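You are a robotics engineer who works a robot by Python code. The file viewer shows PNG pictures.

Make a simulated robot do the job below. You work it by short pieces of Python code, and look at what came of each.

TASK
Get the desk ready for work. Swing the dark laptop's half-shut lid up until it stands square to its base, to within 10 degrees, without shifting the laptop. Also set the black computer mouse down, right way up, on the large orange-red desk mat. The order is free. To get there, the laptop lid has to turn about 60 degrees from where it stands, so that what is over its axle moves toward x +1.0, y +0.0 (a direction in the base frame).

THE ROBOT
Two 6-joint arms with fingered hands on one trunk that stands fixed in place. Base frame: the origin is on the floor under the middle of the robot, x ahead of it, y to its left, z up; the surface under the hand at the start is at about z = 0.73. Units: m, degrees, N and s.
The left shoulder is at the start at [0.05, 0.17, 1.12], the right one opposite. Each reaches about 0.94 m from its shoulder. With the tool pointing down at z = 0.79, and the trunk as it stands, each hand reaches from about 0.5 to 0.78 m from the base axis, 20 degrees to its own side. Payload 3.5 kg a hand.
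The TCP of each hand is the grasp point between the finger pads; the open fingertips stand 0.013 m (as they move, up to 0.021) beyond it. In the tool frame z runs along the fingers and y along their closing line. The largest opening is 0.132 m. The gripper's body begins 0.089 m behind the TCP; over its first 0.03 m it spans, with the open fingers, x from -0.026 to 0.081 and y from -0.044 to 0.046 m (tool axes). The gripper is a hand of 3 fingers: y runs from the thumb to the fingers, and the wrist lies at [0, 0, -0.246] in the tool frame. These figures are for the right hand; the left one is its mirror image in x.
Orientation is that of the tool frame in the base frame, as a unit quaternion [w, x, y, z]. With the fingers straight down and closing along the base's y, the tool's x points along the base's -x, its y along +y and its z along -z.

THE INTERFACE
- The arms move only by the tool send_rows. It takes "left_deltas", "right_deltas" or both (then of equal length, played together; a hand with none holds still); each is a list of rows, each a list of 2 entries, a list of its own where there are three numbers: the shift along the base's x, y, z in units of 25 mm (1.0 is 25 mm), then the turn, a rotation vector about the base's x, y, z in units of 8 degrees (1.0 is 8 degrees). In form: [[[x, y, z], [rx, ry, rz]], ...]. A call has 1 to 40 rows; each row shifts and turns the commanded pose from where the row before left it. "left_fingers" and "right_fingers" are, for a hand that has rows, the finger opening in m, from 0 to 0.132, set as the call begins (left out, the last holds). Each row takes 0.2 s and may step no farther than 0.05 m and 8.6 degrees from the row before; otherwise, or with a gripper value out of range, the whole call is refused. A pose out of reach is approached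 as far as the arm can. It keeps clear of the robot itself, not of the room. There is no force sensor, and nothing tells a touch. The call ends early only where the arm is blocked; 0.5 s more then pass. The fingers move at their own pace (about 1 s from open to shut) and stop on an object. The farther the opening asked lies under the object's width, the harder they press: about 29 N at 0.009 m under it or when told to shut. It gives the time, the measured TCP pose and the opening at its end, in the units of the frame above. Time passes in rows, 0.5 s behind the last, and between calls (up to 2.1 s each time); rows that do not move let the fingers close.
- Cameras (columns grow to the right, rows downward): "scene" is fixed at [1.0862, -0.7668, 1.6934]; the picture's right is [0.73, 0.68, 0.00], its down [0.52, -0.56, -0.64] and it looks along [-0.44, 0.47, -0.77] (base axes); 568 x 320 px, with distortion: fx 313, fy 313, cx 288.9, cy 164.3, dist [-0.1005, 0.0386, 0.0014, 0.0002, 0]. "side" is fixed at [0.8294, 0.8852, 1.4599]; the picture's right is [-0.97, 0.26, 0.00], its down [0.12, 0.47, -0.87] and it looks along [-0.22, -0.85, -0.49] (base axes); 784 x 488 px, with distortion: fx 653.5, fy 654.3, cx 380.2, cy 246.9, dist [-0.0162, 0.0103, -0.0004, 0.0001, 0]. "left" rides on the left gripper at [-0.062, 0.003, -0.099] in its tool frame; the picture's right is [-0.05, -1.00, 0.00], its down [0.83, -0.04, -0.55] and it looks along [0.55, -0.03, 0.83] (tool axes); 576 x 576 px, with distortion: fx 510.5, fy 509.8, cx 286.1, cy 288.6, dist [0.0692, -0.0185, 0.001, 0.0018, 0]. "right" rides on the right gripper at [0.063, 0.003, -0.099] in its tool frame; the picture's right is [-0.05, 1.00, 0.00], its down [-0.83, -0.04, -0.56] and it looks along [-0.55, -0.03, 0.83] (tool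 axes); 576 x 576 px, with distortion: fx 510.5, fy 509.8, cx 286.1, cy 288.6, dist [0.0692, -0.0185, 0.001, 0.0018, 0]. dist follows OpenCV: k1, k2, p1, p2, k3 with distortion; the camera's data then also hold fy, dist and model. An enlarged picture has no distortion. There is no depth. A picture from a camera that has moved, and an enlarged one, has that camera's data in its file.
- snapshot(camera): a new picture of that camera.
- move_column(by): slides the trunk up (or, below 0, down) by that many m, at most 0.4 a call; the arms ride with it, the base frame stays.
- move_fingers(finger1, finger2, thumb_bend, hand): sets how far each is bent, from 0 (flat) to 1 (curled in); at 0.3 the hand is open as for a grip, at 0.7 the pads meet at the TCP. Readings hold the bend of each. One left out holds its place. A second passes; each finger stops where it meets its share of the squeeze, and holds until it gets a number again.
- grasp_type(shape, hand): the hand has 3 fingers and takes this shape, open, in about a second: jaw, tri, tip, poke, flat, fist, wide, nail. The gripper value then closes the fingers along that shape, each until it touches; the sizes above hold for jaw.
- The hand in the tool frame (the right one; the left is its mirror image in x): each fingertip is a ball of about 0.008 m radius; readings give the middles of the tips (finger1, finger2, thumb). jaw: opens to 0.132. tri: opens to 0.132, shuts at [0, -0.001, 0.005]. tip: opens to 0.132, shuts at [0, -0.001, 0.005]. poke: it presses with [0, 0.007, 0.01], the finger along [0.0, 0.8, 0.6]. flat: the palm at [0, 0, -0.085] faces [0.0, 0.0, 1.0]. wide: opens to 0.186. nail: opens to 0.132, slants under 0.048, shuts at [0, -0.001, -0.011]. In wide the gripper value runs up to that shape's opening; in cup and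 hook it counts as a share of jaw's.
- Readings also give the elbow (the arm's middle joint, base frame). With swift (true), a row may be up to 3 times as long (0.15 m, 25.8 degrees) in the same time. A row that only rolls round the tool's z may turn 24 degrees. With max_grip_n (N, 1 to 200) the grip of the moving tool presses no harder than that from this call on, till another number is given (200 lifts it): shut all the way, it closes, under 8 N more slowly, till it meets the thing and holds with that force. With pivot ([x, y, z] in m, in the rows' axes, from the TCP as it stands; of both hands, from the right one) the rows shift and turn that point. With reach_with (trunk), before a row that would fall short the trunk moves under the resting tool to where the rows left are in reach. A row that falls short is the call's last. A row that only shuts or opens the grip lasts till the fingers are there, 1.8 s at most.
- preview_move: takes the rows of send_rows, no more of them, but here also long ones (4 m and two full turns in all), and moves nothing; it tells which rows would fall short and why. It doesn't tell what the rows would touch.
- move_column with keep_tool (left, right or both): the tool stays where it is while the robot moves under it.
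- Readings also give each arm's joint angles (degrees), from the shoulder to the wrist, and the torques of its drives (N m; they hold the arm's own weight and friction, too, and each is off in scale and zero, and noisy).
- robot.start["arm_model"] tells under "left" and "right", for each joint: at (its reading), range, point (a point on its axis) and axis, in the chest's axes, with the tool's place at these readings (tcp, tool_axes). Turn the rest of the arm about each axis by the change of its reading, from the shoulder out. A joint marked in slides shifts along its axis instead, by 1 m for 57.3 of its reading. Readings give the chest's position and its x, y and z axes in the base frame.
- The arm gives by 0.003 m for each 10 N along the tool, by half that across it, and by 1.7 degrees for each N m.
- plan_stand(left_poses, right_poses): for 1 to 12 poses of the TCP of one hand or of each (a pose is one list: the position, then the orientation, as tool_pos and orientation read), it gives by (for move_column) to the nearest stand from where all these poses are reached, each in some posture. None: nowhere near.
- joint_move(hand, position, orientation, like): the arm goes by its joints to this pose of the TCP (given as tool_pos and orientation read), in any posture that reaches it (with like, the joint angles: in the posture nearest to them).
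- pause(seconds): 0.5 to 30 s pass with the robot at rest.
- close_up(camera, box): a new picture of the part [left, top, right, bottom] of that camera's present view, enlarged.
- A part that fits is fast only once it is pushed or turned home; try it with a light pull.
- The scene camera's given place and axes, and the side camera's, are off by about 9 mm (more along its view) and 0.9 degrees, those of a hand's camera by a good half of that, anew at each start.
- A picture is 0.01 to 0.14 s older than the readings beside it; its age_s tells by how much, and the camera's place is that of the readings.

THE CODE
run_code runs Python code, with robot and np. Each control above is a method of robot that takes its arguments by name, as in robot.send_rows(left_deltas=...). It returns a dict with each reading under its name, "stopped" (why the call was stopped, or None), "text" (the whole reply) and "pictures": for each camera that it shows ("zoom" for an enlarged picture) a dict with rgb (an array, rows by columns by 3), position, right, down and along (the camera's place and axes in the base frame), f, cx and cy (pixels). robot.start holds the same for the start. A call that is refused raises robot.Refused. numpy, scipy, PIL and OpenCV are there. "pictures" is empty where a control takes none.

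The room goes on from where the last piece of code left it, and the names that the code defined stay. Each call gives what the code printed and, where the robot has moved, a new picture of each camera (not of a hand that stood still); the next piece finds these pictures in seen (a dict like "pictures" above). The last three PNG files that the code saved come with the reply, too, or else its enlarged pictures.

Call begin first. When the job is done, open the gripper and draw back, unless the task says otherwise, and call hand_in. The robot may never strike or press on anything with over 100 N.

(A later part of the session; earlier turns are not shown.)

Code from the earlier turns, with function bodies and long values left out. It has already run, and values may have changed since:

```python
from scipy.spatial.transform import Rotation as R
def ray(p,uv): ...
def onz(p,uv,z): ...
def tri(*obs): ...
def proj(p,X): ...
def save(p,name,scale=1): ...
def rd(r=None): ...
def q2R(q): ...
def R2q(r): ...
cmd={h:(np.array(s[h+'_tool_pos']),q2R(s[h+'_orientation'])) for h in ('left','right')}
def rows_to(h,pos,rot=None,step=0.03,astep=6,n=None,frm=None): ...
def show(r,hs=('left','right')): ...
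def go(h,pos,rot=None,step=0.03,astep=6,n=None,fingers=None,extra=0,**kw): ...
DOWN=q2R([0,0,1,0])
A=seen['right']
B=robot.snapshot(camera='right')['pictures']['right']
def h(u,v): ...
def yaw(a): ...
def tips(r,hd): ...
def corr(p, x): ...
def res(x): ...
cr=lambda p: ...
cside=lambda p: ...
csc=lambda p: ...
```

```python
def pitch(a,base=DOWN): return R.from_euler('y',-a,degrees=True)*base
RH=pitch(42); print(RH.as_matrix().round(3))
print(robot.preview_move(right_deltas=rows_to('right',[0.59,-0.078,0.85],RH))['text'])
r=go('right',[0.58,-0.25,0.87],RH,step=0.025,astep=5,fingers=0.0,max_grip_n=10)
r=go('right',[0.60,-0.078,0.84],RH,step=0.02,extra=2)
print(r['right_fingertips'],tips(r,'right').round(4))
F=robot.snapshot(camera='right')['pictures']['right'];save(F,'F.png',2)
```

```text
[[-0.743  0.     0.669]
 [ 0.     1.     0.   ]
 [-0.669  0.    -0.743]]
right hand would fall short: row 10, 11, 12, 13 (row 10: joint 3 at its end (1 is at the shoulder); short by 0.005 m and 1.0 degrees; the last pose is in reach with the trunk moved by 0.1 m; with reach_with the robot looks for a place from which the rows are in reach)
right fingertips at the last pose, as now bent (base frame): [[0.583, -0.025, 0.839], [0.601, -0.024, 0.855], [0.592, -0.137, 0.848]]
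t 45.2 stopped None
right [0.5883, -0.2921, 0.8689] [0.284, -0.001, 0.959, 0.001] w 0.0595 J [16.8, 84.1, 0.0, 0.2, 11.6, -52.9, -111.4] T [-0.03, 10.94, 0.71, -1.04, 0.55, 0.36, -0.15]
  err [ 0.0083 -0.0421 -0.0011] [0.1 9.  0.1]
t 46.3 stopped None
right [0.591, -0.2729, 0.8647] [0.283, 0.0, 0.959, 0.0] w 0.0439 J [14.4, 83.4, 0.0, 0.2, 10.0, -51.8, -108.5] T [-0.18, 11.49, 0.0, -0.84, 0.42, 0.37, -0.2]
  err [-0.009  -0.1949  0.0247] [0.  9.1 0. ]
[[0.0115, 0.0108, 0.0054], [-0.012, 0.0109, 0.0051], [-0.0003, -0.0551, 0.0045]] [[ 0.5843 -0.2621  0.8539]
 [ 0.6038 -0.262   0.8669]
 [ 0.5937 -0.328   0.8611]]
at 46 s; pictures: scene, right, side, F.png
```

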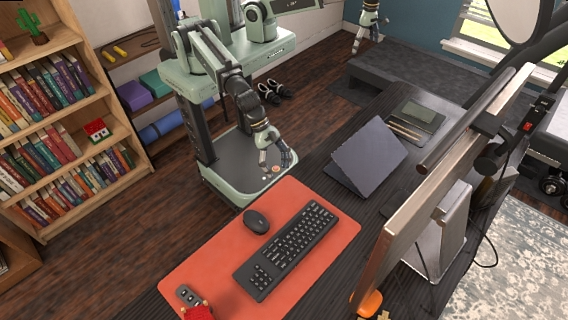

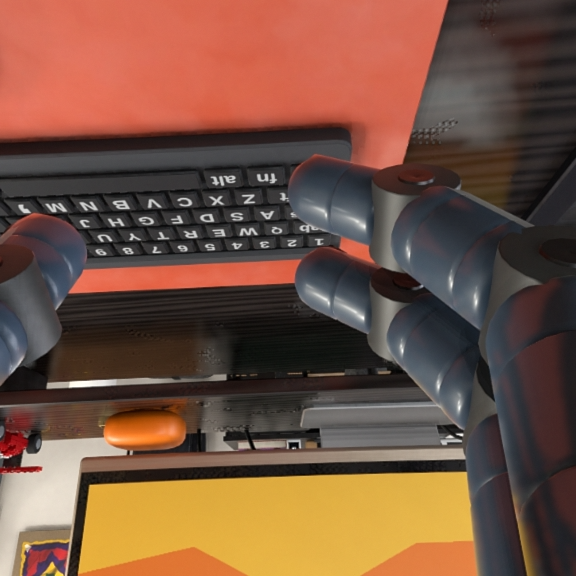

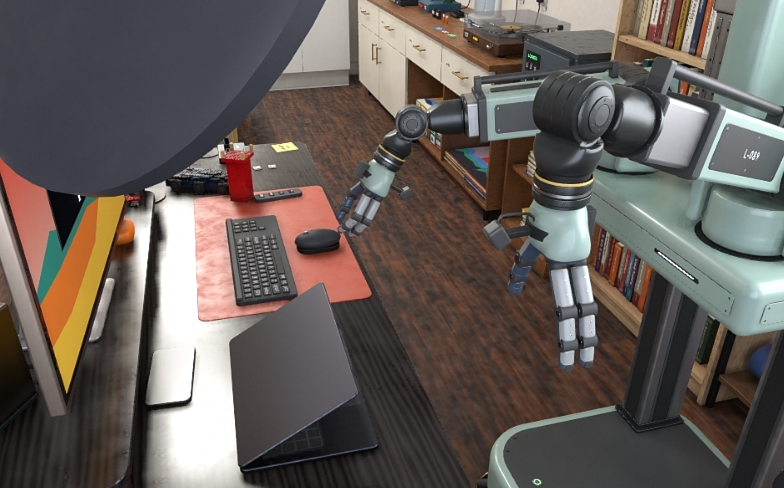

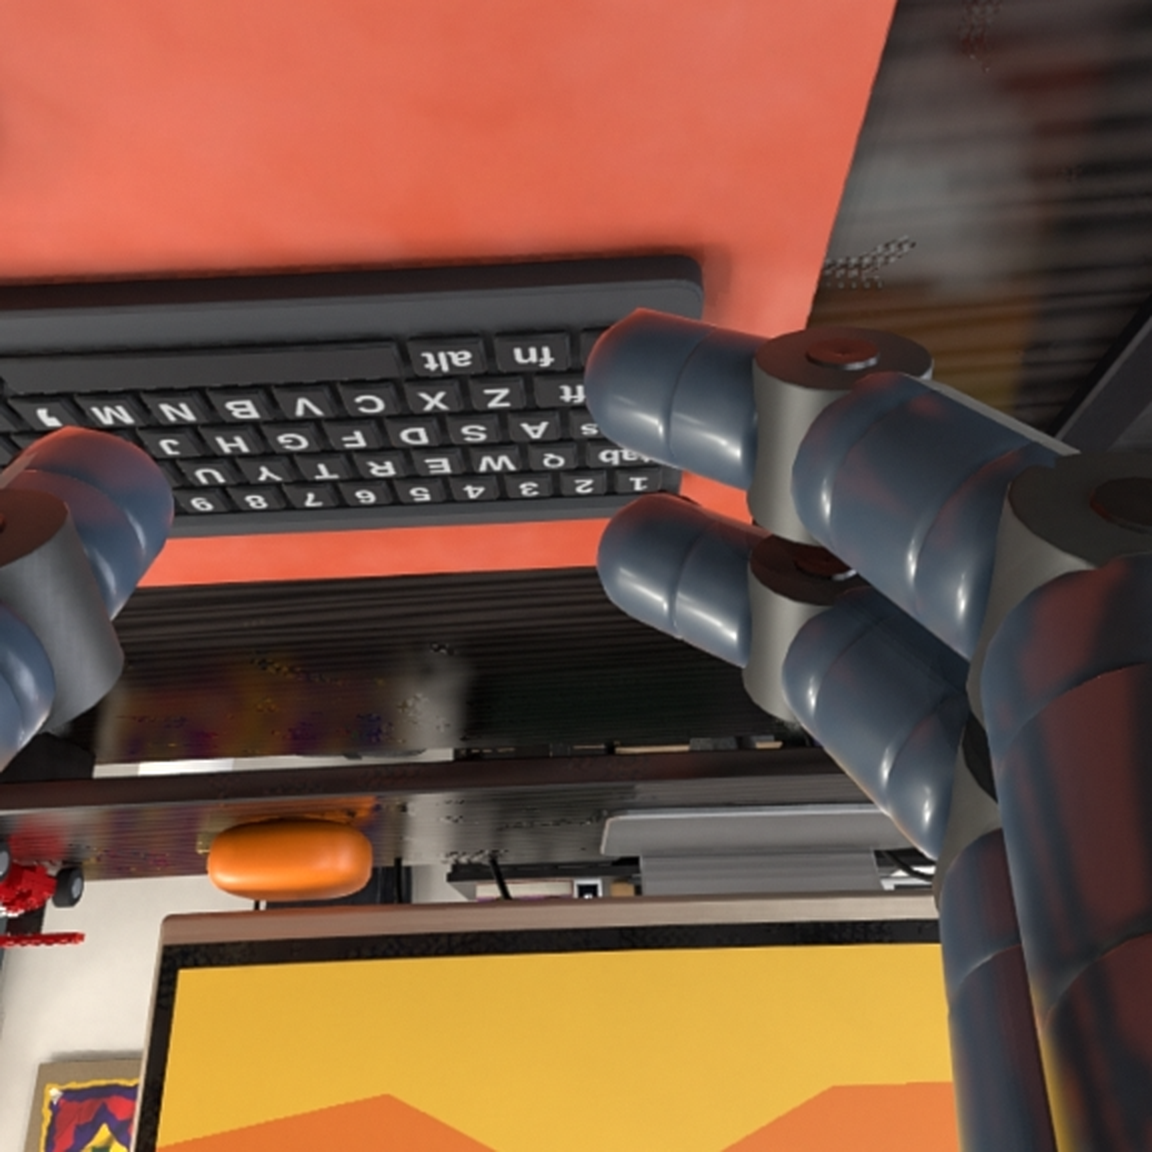

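```python
_go=go
def sync(hd):
    r=rd();cmd[hd]=(np.array(r[hd+'_tool_pos']),q2R(r[hd+'_orientation']))
def go(hd,pos,rot=None,step=0.03,astep=6,n=None,**kw):
    pv=robot.preview_move(**{hd+'_deltas':rows_to(hd,pos,rot,step,astep,n)})['text']
    if not pv.startswith('every row is in reach'): raise RuntimeError(pv)
    r=_go(hd,pos,rot,step,astep,n,**kw)
    if np.linalg.norm(np.array(r[hd+'_tool_pos'])-pos)>0.012:
        sync(hd); raise RuntimeError('short: '+r['text'])
    return r
r=rd(robot.pause(seconds=1.5));show(r);print(r['right_fingertips'])
sync('right')
r=go('right',[0.63,-0.25,0.83],RH,step=0.015,astep=3,extra=1)
print(r['right_fingertips'])
```

```text
t 50.0 stopped None
left [0.4881, 0.3383, 1.031] [-0.001, 0.0, 1.0, 0.0] w 0.1321 J [21.0, 108.6, 0.0, 4.3, 0.0, -108.6, 69.0] T [1.1, 9.57, 0.09, 8.64, -0.05, 0.13, 0.04]
right [0.591, -0.273, 0.8648] [0.283, -0.001, 0.959, 0.0] w 0.0 J [14.4, 83.5, 0.0, 0.2, 10.0, -51.8, -108.5] T [0.07, 11.92, 0.1, -0.49, 0.46, 0.39, -0.03]
[[0.0127, 0.0019, 0.0043], [-0.0118, 0.0021, 0.0035], [0.0003, -0.0052, 0.0029]]
t 51.3 stopped None
right [0.6332, -0.2522, 0.8322] [0.356, -0.002, 0.934, 0.0] w 0.0 J [11.1, 76.4, 0.0, 1.1, 12.6, -35.9, -108.7] T [-0.65, 11.18, -0.27, -3.62, 0.47, 0.69, -0.09]
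  err [ 0.0032 -0.0022  0.0022] [-0.1  0.3  0.2]
[[0.0127, 0.0019, 0.0043], [-0.0118, 0.0021, 0.0035], [0.0003, -0.0052, 0.0029]]
at 51 s; pictures: scene, right, side
```

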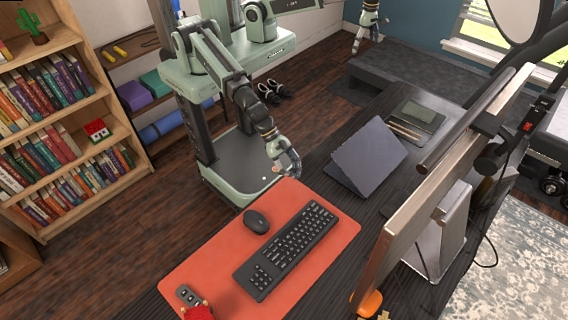

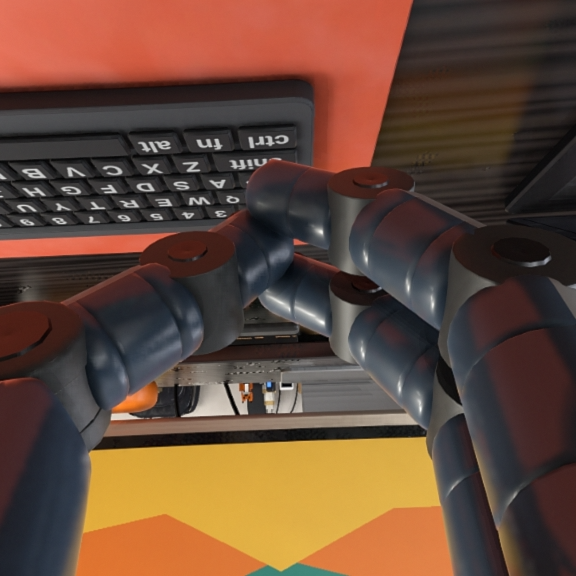

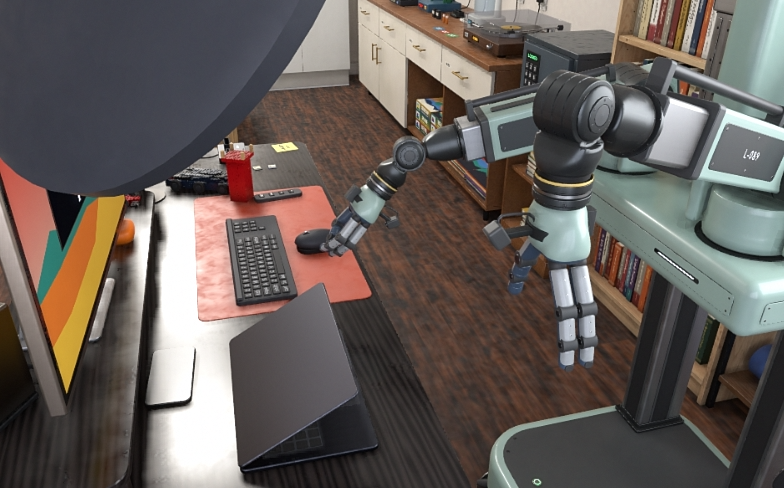

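```python
SH=np.array([0.05,0.17,1.12])
def Lpose(phi,d,e,a):
    Rz=R.from_euler('z',phi,degrees=True);rot=Rz*pitch(a)
    w=SH+Rz.apply([d*np.cos(np.radians(e)),0,d*np.sin(np.radians(e))])
    return w+rot.apply([0,0,0.246]),rot
def path(hd,poses,step=0.03,astep=6,extra=1,dry=False,tol=0.012,**kw):
    rows=[];frm=cmd[hd]
    for p,ro in poses:
        rows+=rows_to(hd,p,ro,step,astep,frm=frm);frm=(np.array(p,float),ro)
    pv=robot.preview_move(**{hd+'_deltas':rows})['text']
    if dry: print(len(rows),pv);return
    if not pv.startswith('every row is in reach'): raise RuntimeError(pv)
    r=rd(robot.send_rows(**{hd+'_deltas':rows+[[[0,0,0],[0,0,0]]]*extra},**kw));cmd[hd]=frm
    err=np.array(r[hd+'_tool_pos'])-frm[0];aerr=np.degrees((q2R(r[hd+'_orientation'])*frm[1].inv()).as_rotvec())
    show(r,(hd,));print('  err',err.round(4),aerr.round(1))
    if r['stopped'] or np.linalg.norm(err)>tol: sync(hd);raise RuntimeError(r['text'])
    return r
r=go('left',cmd['left'][0],n=1,extra=3,fingers=0.0,max_grip_n=200)
ps=[Lpose(21,0.48,15,0),Lpose(21,0.46,5,20),Lpose(21,0.45,-8,42),Lpose(21,0.445,-22,65),Lpose(21,0.445,-33,85)]
for p,_ in ps: print(p.round(3))
path('left',ps,dry=True)
r=path('left',ps)
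print(r['left_fingertips'])
```

```text
t 57.5 stopped None
left [0.4881, 0.3384, 1.031] [-0.001, 0.0, 1.0, 0.0] w 0.0165 J [21.0, 108.6, 0.0, 4.3, 0.0, -108.6, 69.0] T [0.84, 9.58, -0.01, 8.54, -0.07, 0.11, 0.05]
  err [-0.0019 -0.0016  0.001 ] [0.  0.1 0. ]
[0.483 0.336 0.998]
[0.556 0.364 0.929]
[0.62  0.389 0.875]
[0.643 0.398 0.849]
[0.627 0.392 0.856]
20 every row is in reach
left fingertips at the last pose, as now bent (base frame): [[0.63, 0.397, 0.869], [0.628, 0.396, 0.845], [0.64, 0.365, 0.857]]
t 62.6 stopped None
left [0.6276, 0.3903, 0.8586] [0.666, -0.134, 0.724, 0.123] w 0.0002 J [20.9, 57.2, 0.0, 1.3, -0.1, 28.1, 90.1] T [1.2, 7.67, -0.06, -11.56, -0.02, 1.24, 0.04]
  err [ 0.0004 -0.0013  0.0024] [ 0.1 -0.2 -0. ]
[[-0.0116, -0.001, 0.0036], [0.0117, -0.0001, 0.0026], [0.0001, -0.0016, 0.0011]]
at 63 s; pictures: scene, left, side
```

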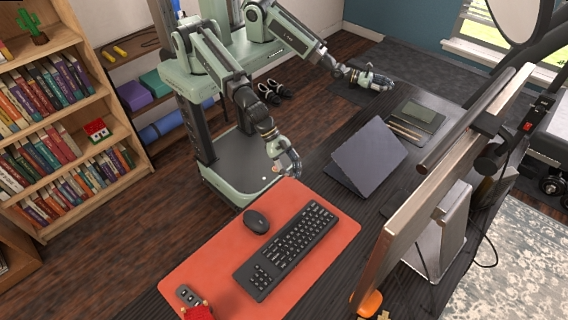

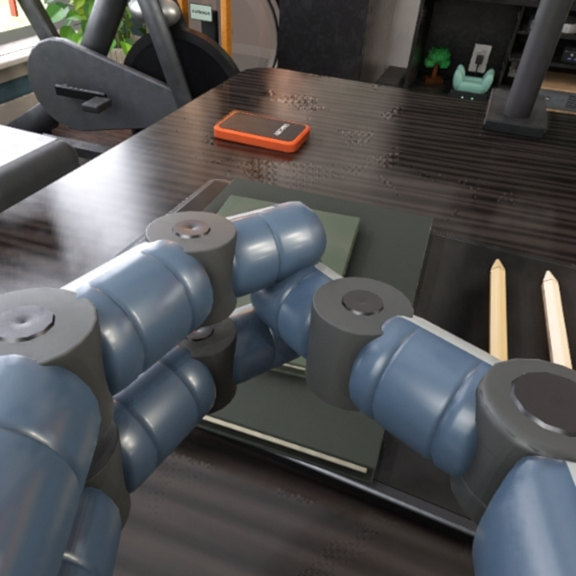

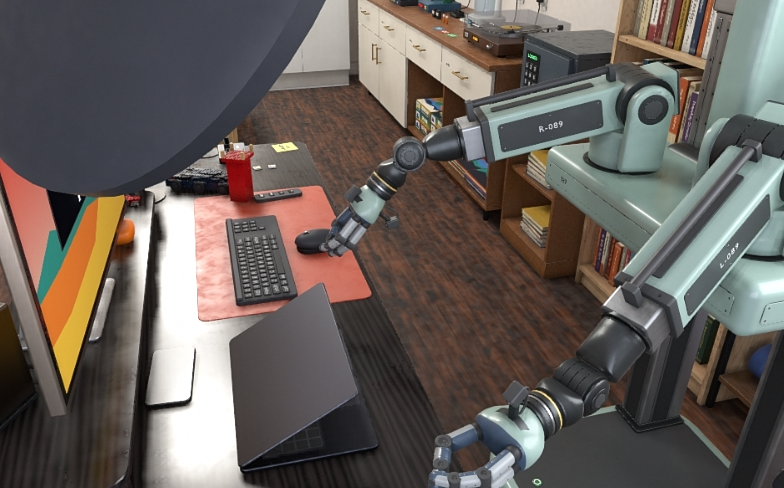

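```python
REF_side=robot.close_up(camera='side',box=[200,260,460,488])['pictures']['zoom']
r=path('right',[([0.628,-0.21,0.795],RH),([0.628,-0.075,0.795],RH)],step=0.015)
F1=robot.snapshot(camera='right')['pictures']['right']
r=go('right',[0.672,-0.072,0.772],RH,step=0.008,extra=2)
print(tips(r,'right').round(4))
F2=robot.snapshot(camera='right')['pictures']['right']
save(F1,'F1.png',2);save(F2,'F2.png',2)
save(robot.close_up(camera='scene',box=[280,120,380,200])['pictures']['zoom'],'cz.png',1.5)
```

```text
t 65.8 stopped None
right [0.63, -0.0753, 0.7978] [0.356, -0.001, 0.934, -0.001] w 0.0 J [-12.9, 72.2, 0.0, 1.6, -16.2, -32.3, -66.6] T [-0.72, 11.93, 1.05, -6.29, 0.2, 0.62, -0.06]
  err [ 0.002  -0.0003  0.0028] [-0.1  0.3  0.1]
t 67.9 stopped None
right [0.6733, -0.0705, 0.7727] [0.356, -0.002, 0.934, 0.0] w 0.0 J [-12.1, 71.1, 0.0, 4.4, -15.6, -31.0, -67.5] T [0.26, 13.62, 0.77, -6.23, 0.13, 0.57, -0.09]
  err [0.0013 0.0015 0.0007] [-0.1  0.3  0.2]
[[ 0.6667 -0.0686  0.761 ]
 [ 0.6844 -0.0684  0.7779]
 [ 0.675  -0.0757  0.7703]]
at 68 s; pictures: scene, right, side, F1.png, F2.png, cz.png
```

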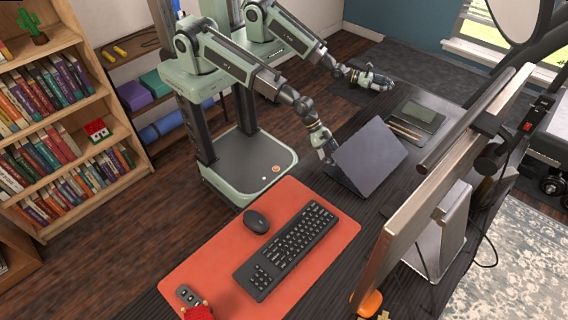

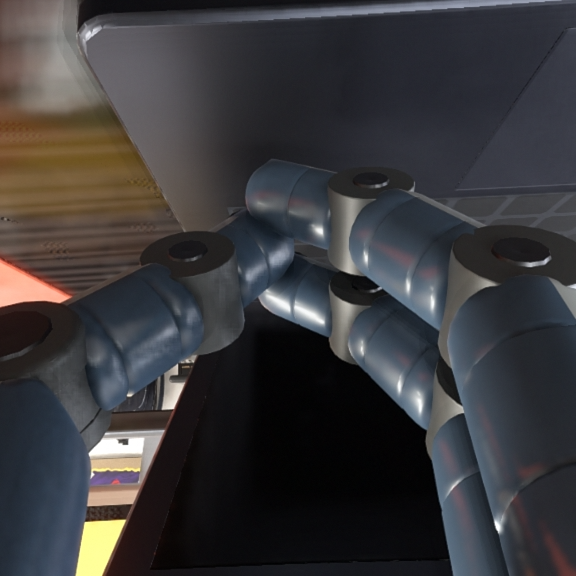

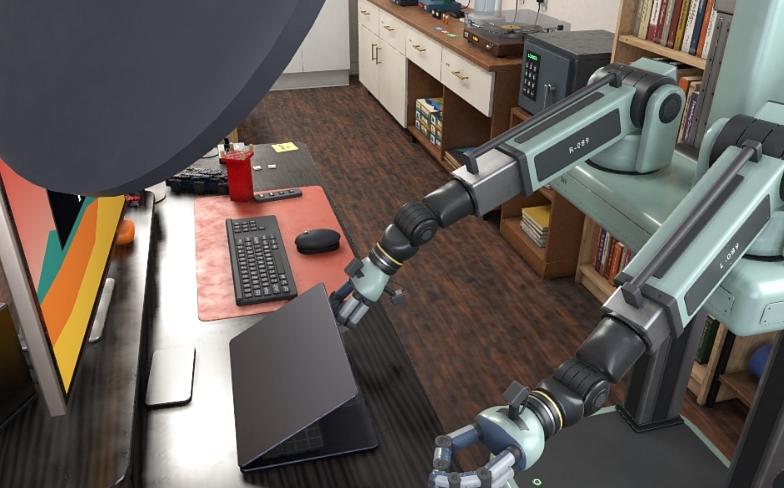

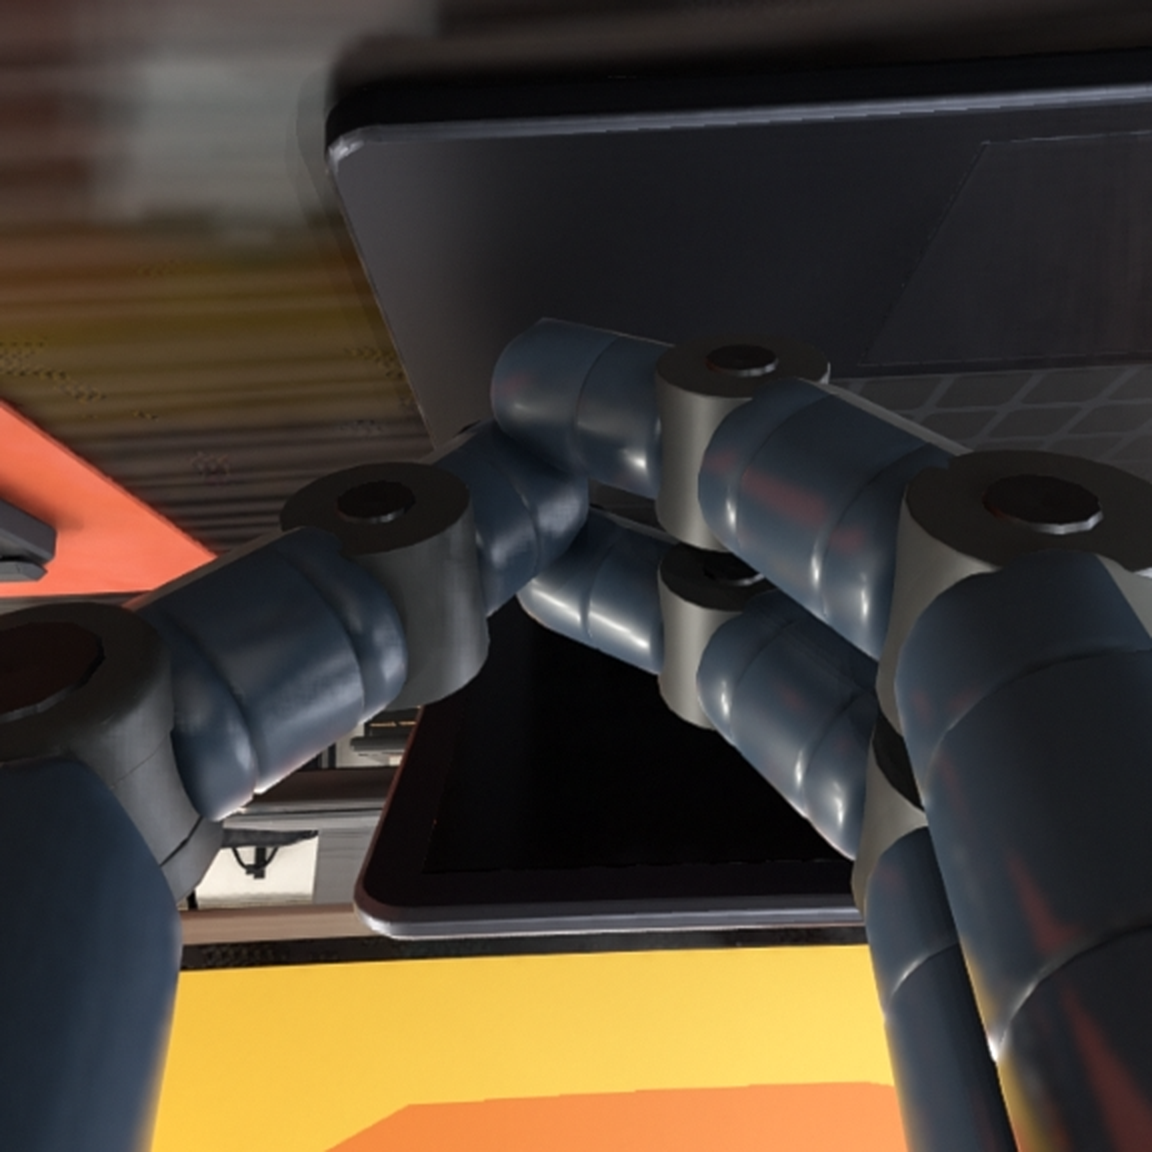

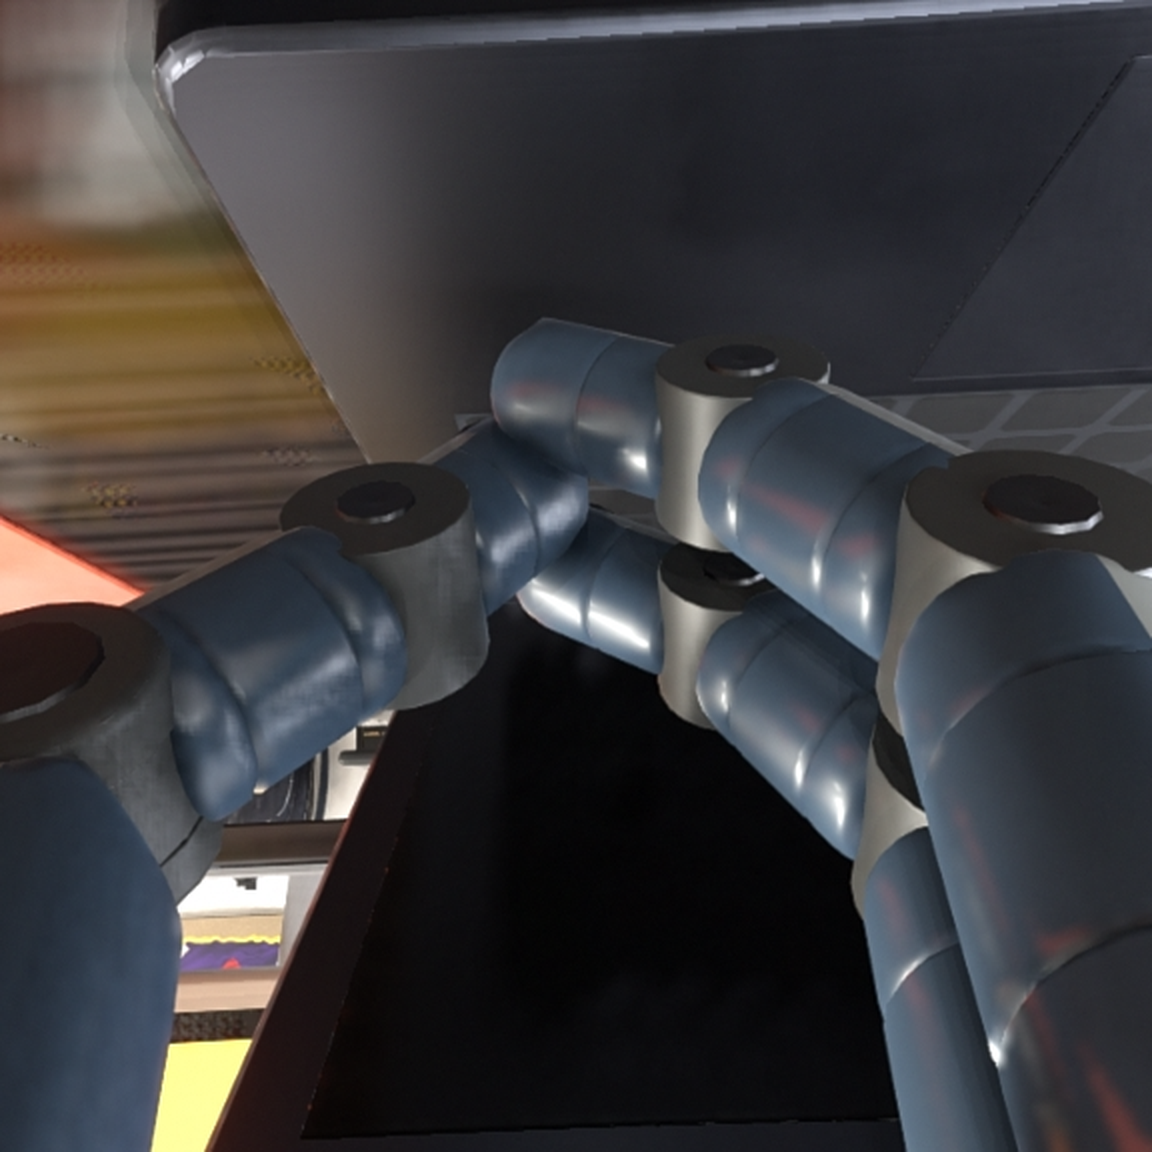

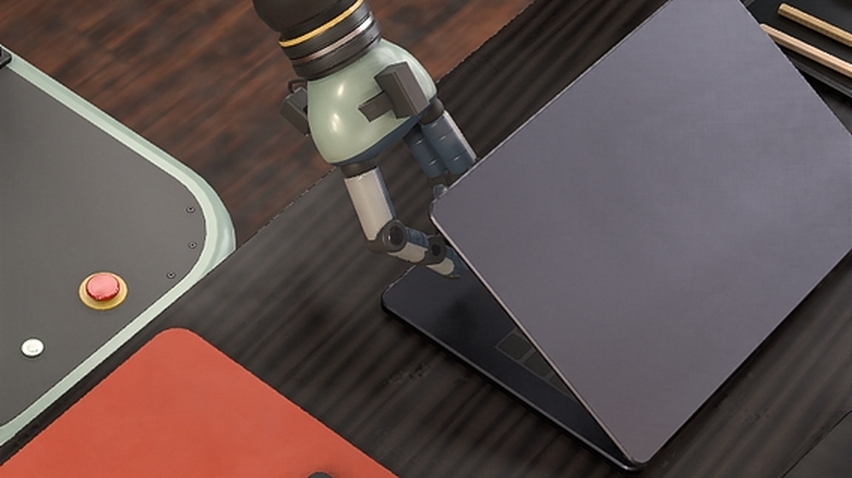

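```python
print('padFL',tri((cr(F1),h(986,142)),(cr(F2),h(1132,58)),(cr(A),h(481,556)),(cr(B),h(888,531))))
print('padBL',tri((cr(F1),h(861,365)),(cr(F2),h(914,378)),(cr(A),h(494,689)),(cr(B),h(866,686))))
print('corner',tri((cr(F1),h(340,150)),(cr(F2),h(178,62)),(cr(B),h(618,526))))
print('lid corner',tri((cr(F1),h(368,918)),(cr(B),h(634,816)),(cr(A),h(182,801))))
def tq(hd,n=4):
    return np.mean([robot.snapshot(camera=hd).get(hd+'_joint torques',[np.nan]*7) for _ in range(n)],0).round(2)
for z in (0.766,0.763,0.7605):
    r=go('right',[0.674,-0.072,z],RH,n=2,extra=2)
    print('   tip',tips(r,'right')[0].round(4),r['right_fingertips'][0])
```

```text
padFL (array([ 0.651 , -0.0134,  0.739 ]), [0.0009, 0.0005, 0.0009, 0.0009])
padBL (array([ 0.7191, -0.0144,  0.7399]), [0.0005, 0.0003, 0.0009, 0.0007])
corner (array([ 0.6444, -0.1054,  0.7384]), [0.0005, 0.0009, 0.0014])
lid corner (array([ 0.6743, -0.1063,  0.844 ]), [0.0007, 0.0013, 0.0008])
t 68.9 stopped None
right [0.6763, -0.0721, 0.7661] [0.356, -0.002, 0.934, 0.0] w 0.0 J [-12.0, 70.4, 0.0, 4.7, -15.9, -30.3, -67.4] T [0.02, 12.54, 0.43, -6.39, 0.08, 0.64, -0.03]
  err [ 0.0023 -0.0001  0.0001] [-0.1  0.3  0.2]
   tip [ 0.6697 -0.0702  0.7544] [0.0127, 0.0019, 0.0043]
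t 69.7 stopped None
right [0.6772, -0.0707, 0.7641] [0.356, -0.002, 0.934, 0.0] w 0.0 J [-12.0, 70.2, 0.0, 4.8, -16.0, -30.1, -67.2] T [-0.32, 12.75, 0.43, -6.19, 0.1, 0.63, -0.12]
  err [0.0032 0.0013 0.0011] [-0.1  0.3  0.2]
   tip [ 0.6706 -0.0688  0.7524] [0.0127, 0.0019, 0.0043]
t 70.6 stopped None
right [0.6763, -0.07, 0.7624] [0.356, -0.002, 0.934, 0.0] w 0.0 J [-12.1, 69.9, 0.0, 4.8, -16.2, -29.8, -67.0] T [-0.6, 12.88, -0.09, -6.72, 0.11, 0.58, 0.01]
  err [0.0023 0.002  0.0019] [-0.1  0.3  0.2]
   tip [ 0.6697 -0.0681  0.7507] [0.0127, 0.0019, 0.0043]
at 71 s; pictures: scene, right, side
```

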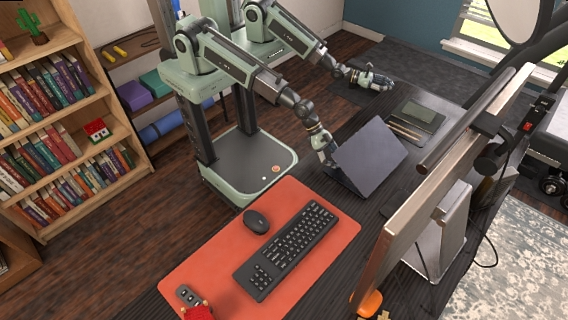

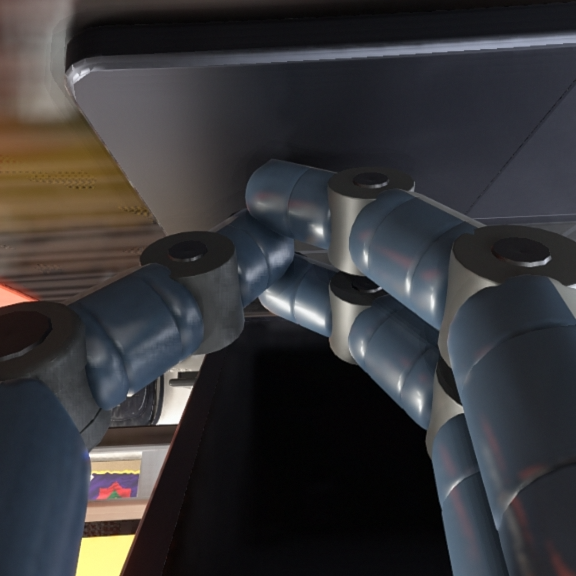

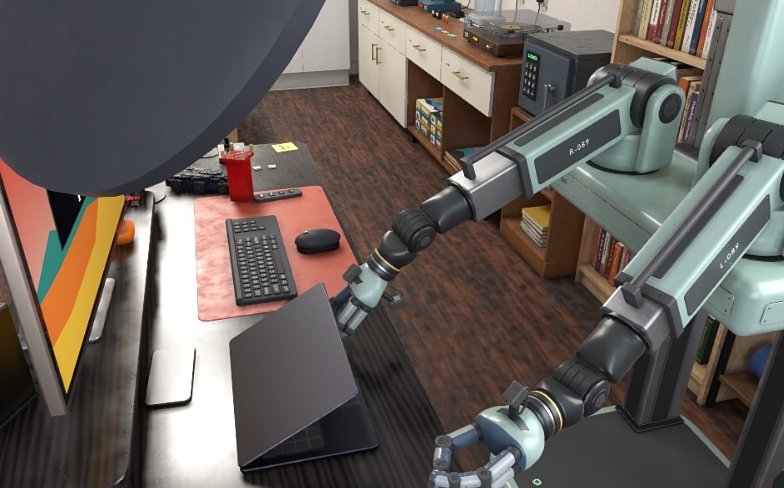

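```python
for z in (0.7585,0.7565,0.7545,0.7525,0.7505,0.7485):
    r=go('right',[0.674,-0.072,z],RH,n=2,extra=2)
    t=r['right_joint torques']
    print('   tip',tips(r,'right')[0].round(4),r['right_fingertips'][0],'F~',round((0.6-t[5])/0.155,1),round((12.7-t[1])/0.63,1))
    if (0.6-t[5])/0.155>4.5: break
```

```text
t 71.5 stopped None
right [0.6765, -0.0723, 0.7599] [0.356, -0.002, 0.934, 0.0] w 0.0 J [-11.9, 69.6, 0.0, 4.8, -16.1, -29.5, -67.1] T [0.09, 12.15, 0.83, -6.6, 0.13, 0.26, -0.17]
  err [ 0.0025 -0.0003  0.0014] [-0.1  0.3  0.2]
   tip [ 0.67   -0.0708  0.7496] [0.0117, 0.0015, 0.0033] F~ 2.2 0.9
t 72.4 stopped None
right [0.676, -0.0723, 0.7596] [0.357, -0.002, 0.934, 0.0] w 0.0 J [-11.9, 69.5, 0.0, 4.8, -16.2, -29.3, -67.0] T [-0.27, 9.27, 0.39, -6.74, 0.22, -0.33, -0.13]
  err [ 0.002  -0.0003  0.0031] [-0.1  0.2  0.2]
   tip [ 0.6695 -0.0708  0.7493] [0.0117, 0.0015, 0.0033] F~ 6.0 5.4
at 72 s; pictures: scene, side
```

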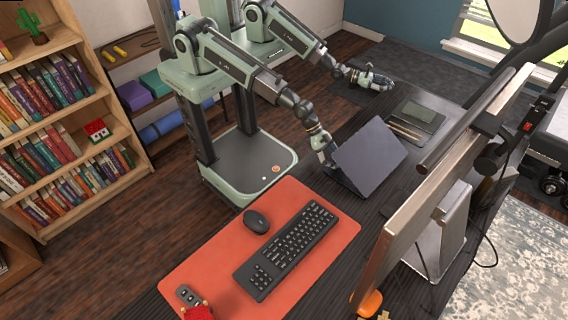

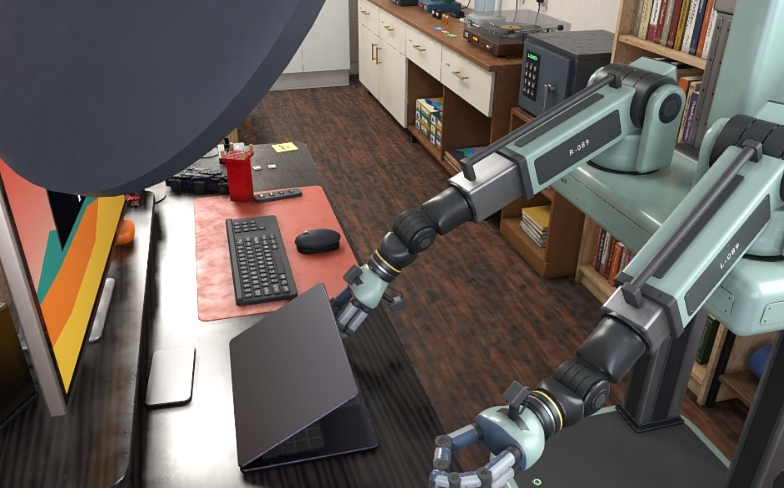

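```python
r=go('right',[0.674,-0.072,0.7552],RH,n=1,extra=2)
LH=R.from_euler('z',-6,degrees=True)*pitch(85)
ps=[Lpose(21,0.46,-39,85),Lpose(12,0.46,-40,85),Lpose(3,0.46,-41,85),([0.638,0.105,0.795],LH)]
for p,_ in ps: print(p.round(3))
r=path('left',ps,step=0.02,extra=2)
show(r,('right',));print(r['chest position'],tips(r,'left').round(4))
```

```text
t 73.1 stopped None
right [0.6762, -0.0718, 0.7594] [0.358, -0.001, 0.934, -0.001] w 0.0 J [-12.0, 69.5, 0.0, 4.8, -16.3, -29.2, -66.8] T [-0.28, 8.18, 0.84, -6.26, 0.18, -0.63, -0.08]
  err [0.0022 0.0002 0.0042] [-0.1  0.1  0.1]
[0.613 0.386 0.809]
[0.634 0.294 0.803]
[0.641 0.201 0.797]
Traceback (most recent call last):
  File "code23", line 5, in <module>
    for p,_ in ps: print(p.round(3))
                         ^^^^^^^
AttributeError: 'list' object has no attribute 'round'. Did you mean: 'count'?
at 73 s; pictures: scene, side
```

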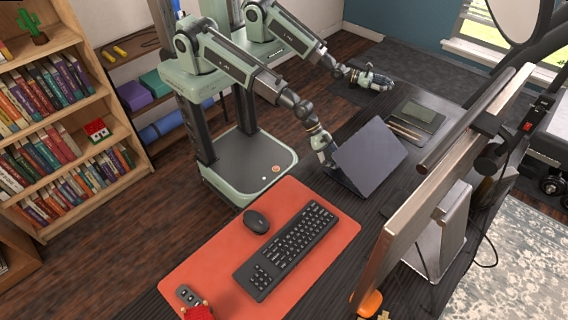

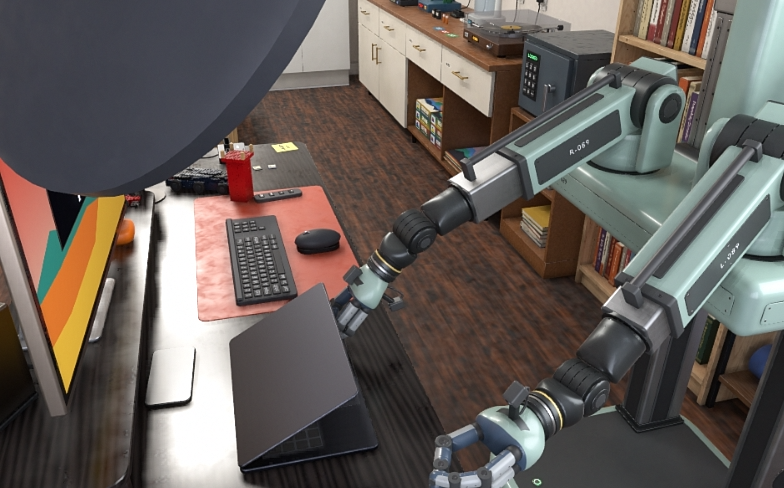

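```python
r=path('left',ps,step=0.02,extra=2)
show(r,('right',));print(r['chest position'],tips(r,'left').round(4))
HOLD0=robot.snapshot(camera='right')['pictures']['right'];save(HOLD0,'hold0.png')
save(robot.close_up(camera='side',box=[200,260,460,488])['pictures']['zoom'],'sz.png')
```

```text
t 77.6 stopped None
left [0.6355, 0.1034, 0.7955] [0.675, 0.039, 0.736, -0.035] w 0.0002 J [-6.8, 48.6, 0.0, 2.2, 1.3, 36.4, 89.0] T [1.48, 7.26, -0.15, -14.34, -0.12, 1.21, 0.14]
  err [-0.0025 -0.0016  0.0005] [ 0.1 -0.1 -0. ]
t 77.6 stopped None
right [0.6762, -0.0719, 0.7594] [0.357, -0.001, 0.934, 0.0] w 0.0 J [-12.0, 69.5, 0.0, 4.8, -16.3, -29.3, -66.8] T [0.13, 8.49, 0.43, -5.97, 0.28, -0.67, -0.02]
[0.0004, 0.0009, 1.1199] [[0.64   0.1019 0.8067]
 [0.6371 0.1031 0.7836]
 [0.6364 0.1017 0.7953]]
at 78 s; pictures: scene, left, side, hold0.png, sz.png
```

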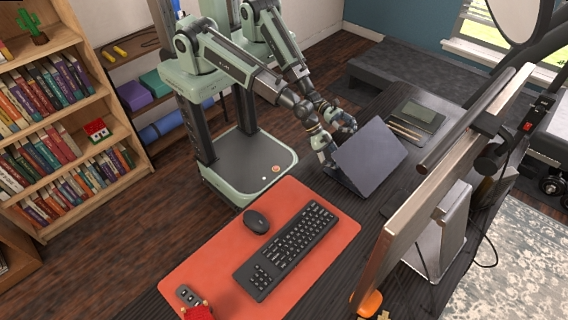

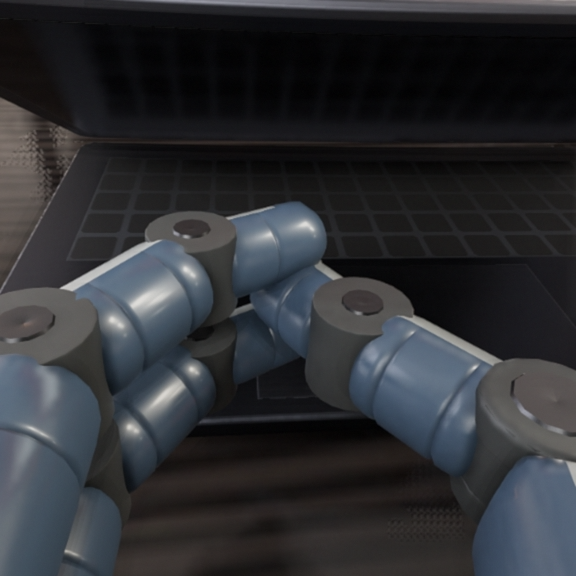

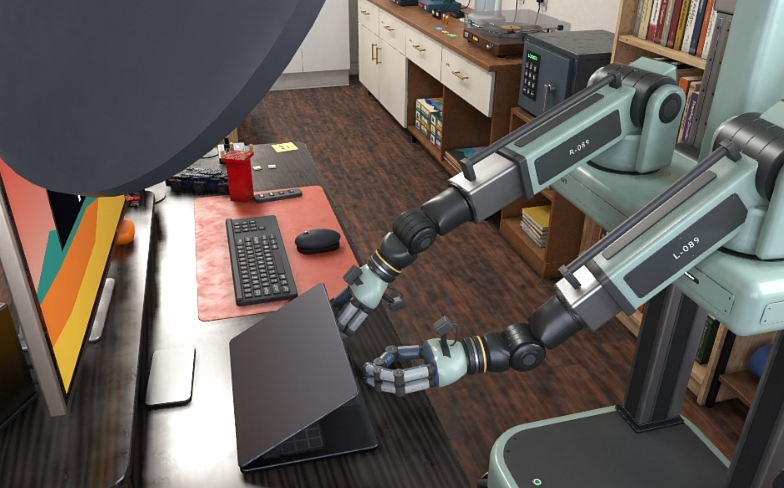

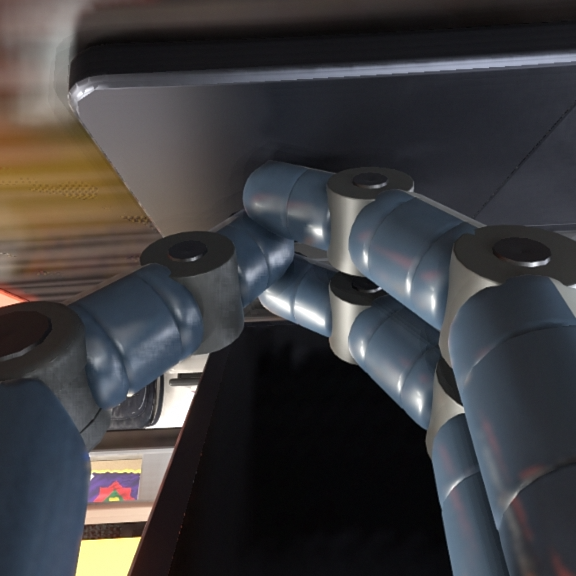

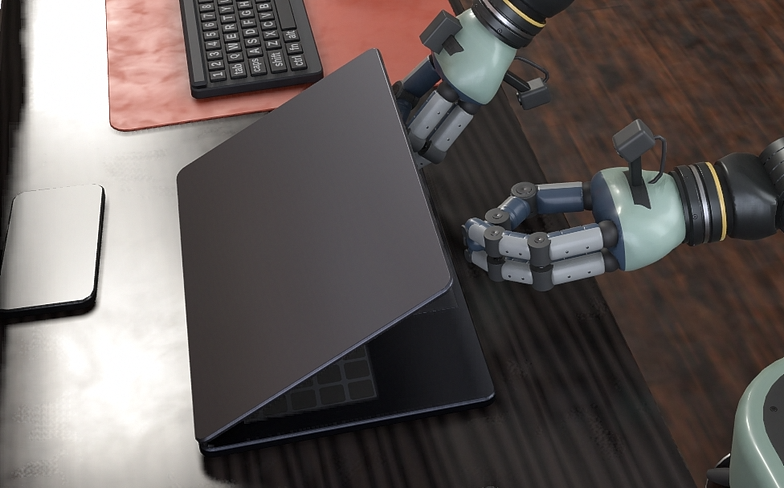

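```python
H=np.array([0.849,0.741]);rho=0.185;dd=0.012
def arc(th):
    t=np.radians(th);c=H+rho*np.array([-np.cos(t),np.sin(t)])-dd*np.array([np.sin(t),np.cos(t)])
    return np.array([c[0]-0.0045+0.002,0.105,c[1]-0.0113]),LH
def sidez(name='sz.png'):
    p=robot.close_up(camera='side',box=[180,200,480,488])['pictures']['zoom'];save(p,name);return p
print(arc(25)[0],arc(30)[0],arc(90)[0])
path('left',[arc(t) for t in range(25,92,3)],dry=True)
r=path('left',[arc(25)],step=0.008)
S0=sidez('s0.png')
for seg in ([27,28.5,30],[31,32,33,34],[35,36,37,38]):
    r=path('left',[arc(t) for t in seg],extra=1)
    print('   R',r['right_tool_pos'],r['right_joint torques'],r['left_fingertips'][0])
S1=sidez('s1.png')
save(robot.snapshot(camera='right')['pictures']['right'],'hold.png')
```

```text
[0.67376164 0.105      0.79700868] [0.6802853 0.105     0.8118077] [0.8345 0.105  0.9147]
24 every row is in reach
left fingertips at the last pose, as now bent (base frame): [[0.84, 0.103, 0.928], [0.838, 0.103, 0.904], [0.837, 0.102, 0.916]]
t 79.0 stopped None
left [0.6715, 0.1049, 0.7972] [0.675, 0.039, 0.736, -0.035] w 0.0002 J [-6.0, 51.8, 0.0, 3.7, -0.1, 33.3, 90.1] T [1.5, 9.25, 0.01, -13.22, -0.11, 1.07, 0.08]
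  err [-0.0023 -0.0001  0.0002] [ 0.1 -0.1 -0. ]
t 80.0 stopped None
left [0.6801, 0.1045, 0.8122] [0.675, 0.039, 0.736, -0.036] w 0.0002 J [-5.9, 53.6, 0.0, 3.5, -0.4, 31.4, 90.3] T [1.38, 9.05, -0.07, -13.49, -0.11, 1.01, 0.12]
  err [-0.0002 -0.0005  0.0004] [-0.  -0.  -0.1]
   R [0.6762, -0.0719, 0.7594] [0.11, 8.61, 0.29, -6.44, 0.23, -0.68, -0.06] [-0.0116, -0.001, 0.0036]
t 81.2 stopped None
left [0.6849, 0.105, 0.8229] [0.675, 0.039, 0.736, -0.035] w 0.0002 J [-5.7, 55.2, 0.0, 3.4, -0.6, 29.8, 90.4] T [1.24, 13.12, 0.23, -13.37, -0.08, 2.34, 0.13]
  err [-0.0015  0.     -0.0003] [ 0.1 -0.1 -0. ]
   R [0.6753, -0.0709, 0.7591] [0.2, 8.34, 0.25, -5.68, 0.22, -0.55, -0.19] [-0.0116, -0.001, 0.0036]
t 82.3 stopped None
left [0.6925, 0.106, 0.8346] [0.675, 0.039, 0.736, -0.034] w 0.0002 J [-5.5, 56.7, 0.0, 3.4, -1.2, 28.3, 90.9] T [2.02, 12.87, 0.12, -13.13, 0.07, 2.26, 0.15]
  err [-0.0008  0.001   0.0005] [ 0.1 -0.1  0.1]
   R [0.6753, -0.0709, 0.7591] [-0.16, 9.04, 0.54, -6.15, 0.21, -0.61, -0.14] [-0.0124, -0.0018, 0.0032]
at 82 s; pictures: scene, left, side, s0.png, s1.png, hold.png
```

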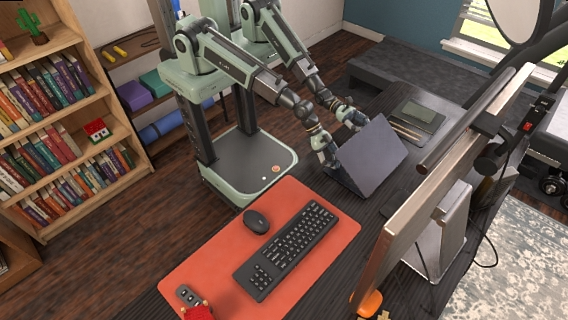

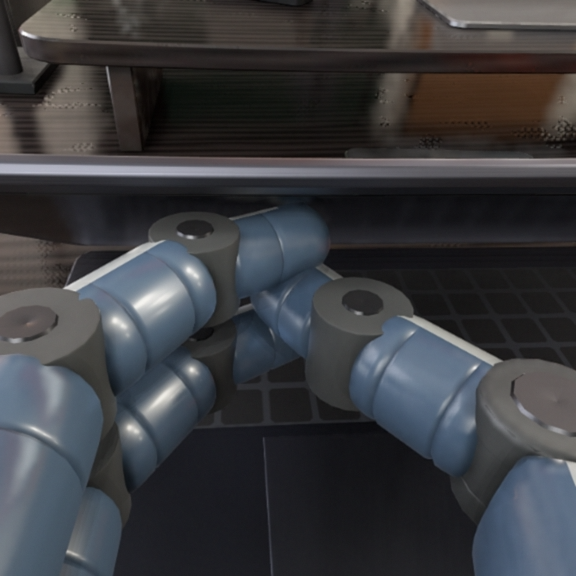

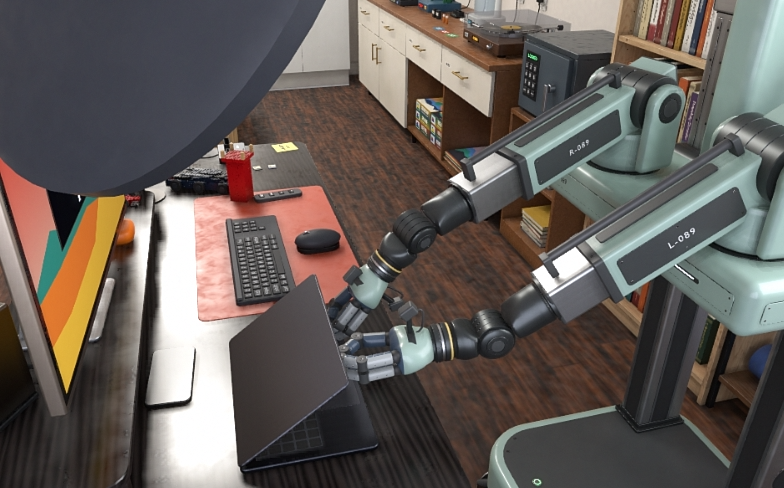

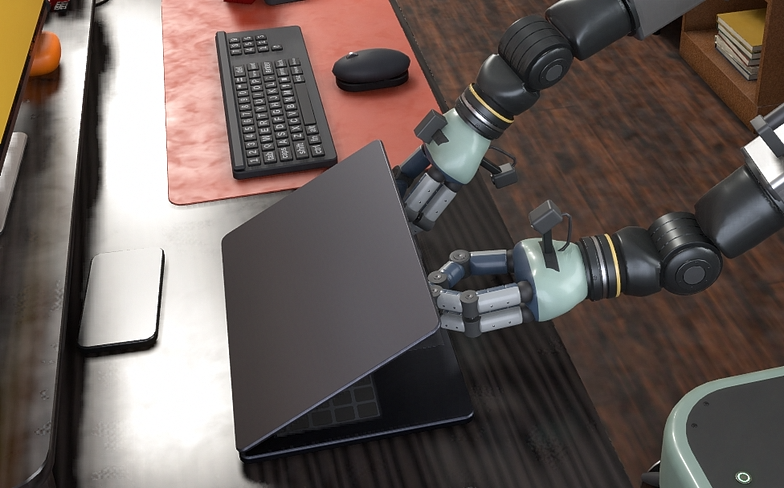

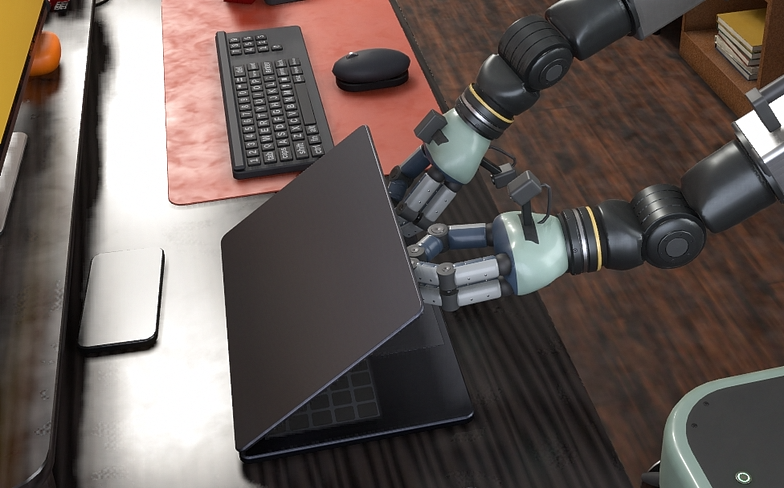

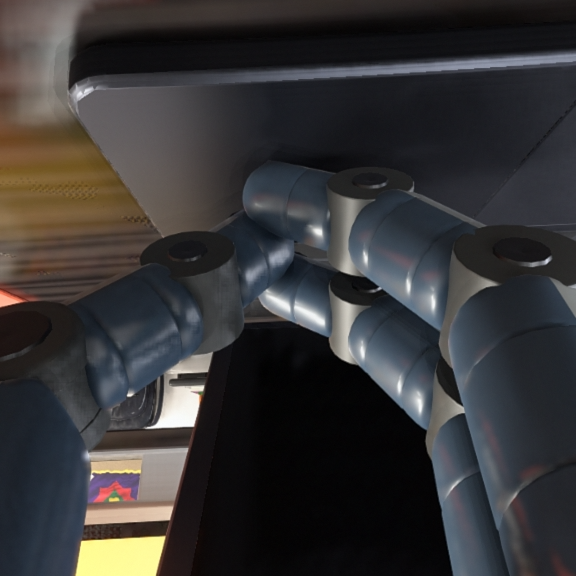

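```python
r=go('right',[0.674,-0.072,0.7542],RH,n=1,extra=1)
for seg in (np.arange(39.5,52.1,1.5),np.arange(53,65.1,1.5)):
    r=path('left',[arc(t) for t in seg],extra=1)
    print('   R',r['right_tool_pos'],r['right_joint torques'],r['left_fingertips'][0])
S2=sidez('s2.png')
save(robot.snapshot(camera='right')['pictures']['right'],'hold.png')
```

```text
t 82.8 stopped None
right [0.6753, -0.0712, 0.7591] [0.357, -0.001, 0.934, 0.001] w 0.0 J [-12.0, 69.5, 0.0, 4.8, -16.2, -29.3, -67.0] T [1.23, 7.6, 0.3, -5.12, 0.24, -0.72, -0.17]
  err [0.0013 0.0008 0.0049] [0.1 0.2 0.1]
t 85.1 stopped None
left [0.7194, 0.1048, 0.8674] [0.675, 0.04, 0.736, -0.035] w 0.0002 J [-5.4, 61.8, 0.0, 3.7, -1.8, 23.2, 91.5] T [1.26, 13.25, -0.01, -9.13, 0.18, 2.07, 0.04]
  err [-0.0025 -0.0002  0.0004] [ 0.1 -0.1 -0.1]
   R [0.6752, -0.0714, 0.7592] [0.98, 8.2, 0.41, -5.65, 0.09, -0.76, -0.15] [-0.0122, -0.0018, 0.0019]
t 87.5 stopped None
left [0.7558, 0.1046, 0.8952] [0.676, 0.04, 0.735, -0.035] w 0.0002 J [-4.9, 66.3, 0.0, 5.0, -3.6, 18.9, 93.2] T [0.6, 13.02, -0.32, -5.89, 0.04, 1.73, 0.0]
  err [-0.0016 -0.0004  0.0029] [ 0.1 -0.2 -0.1]
   R [0.6752, -0.0714, 0.7592] [0.42, 8.25, 0.17, -5.6, 0.16, -0.71, -0.14] [-0.0122, -0.0018, 0.0019]
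at 87 s; pictures: scene, left, side, s2.png, hold.png
```

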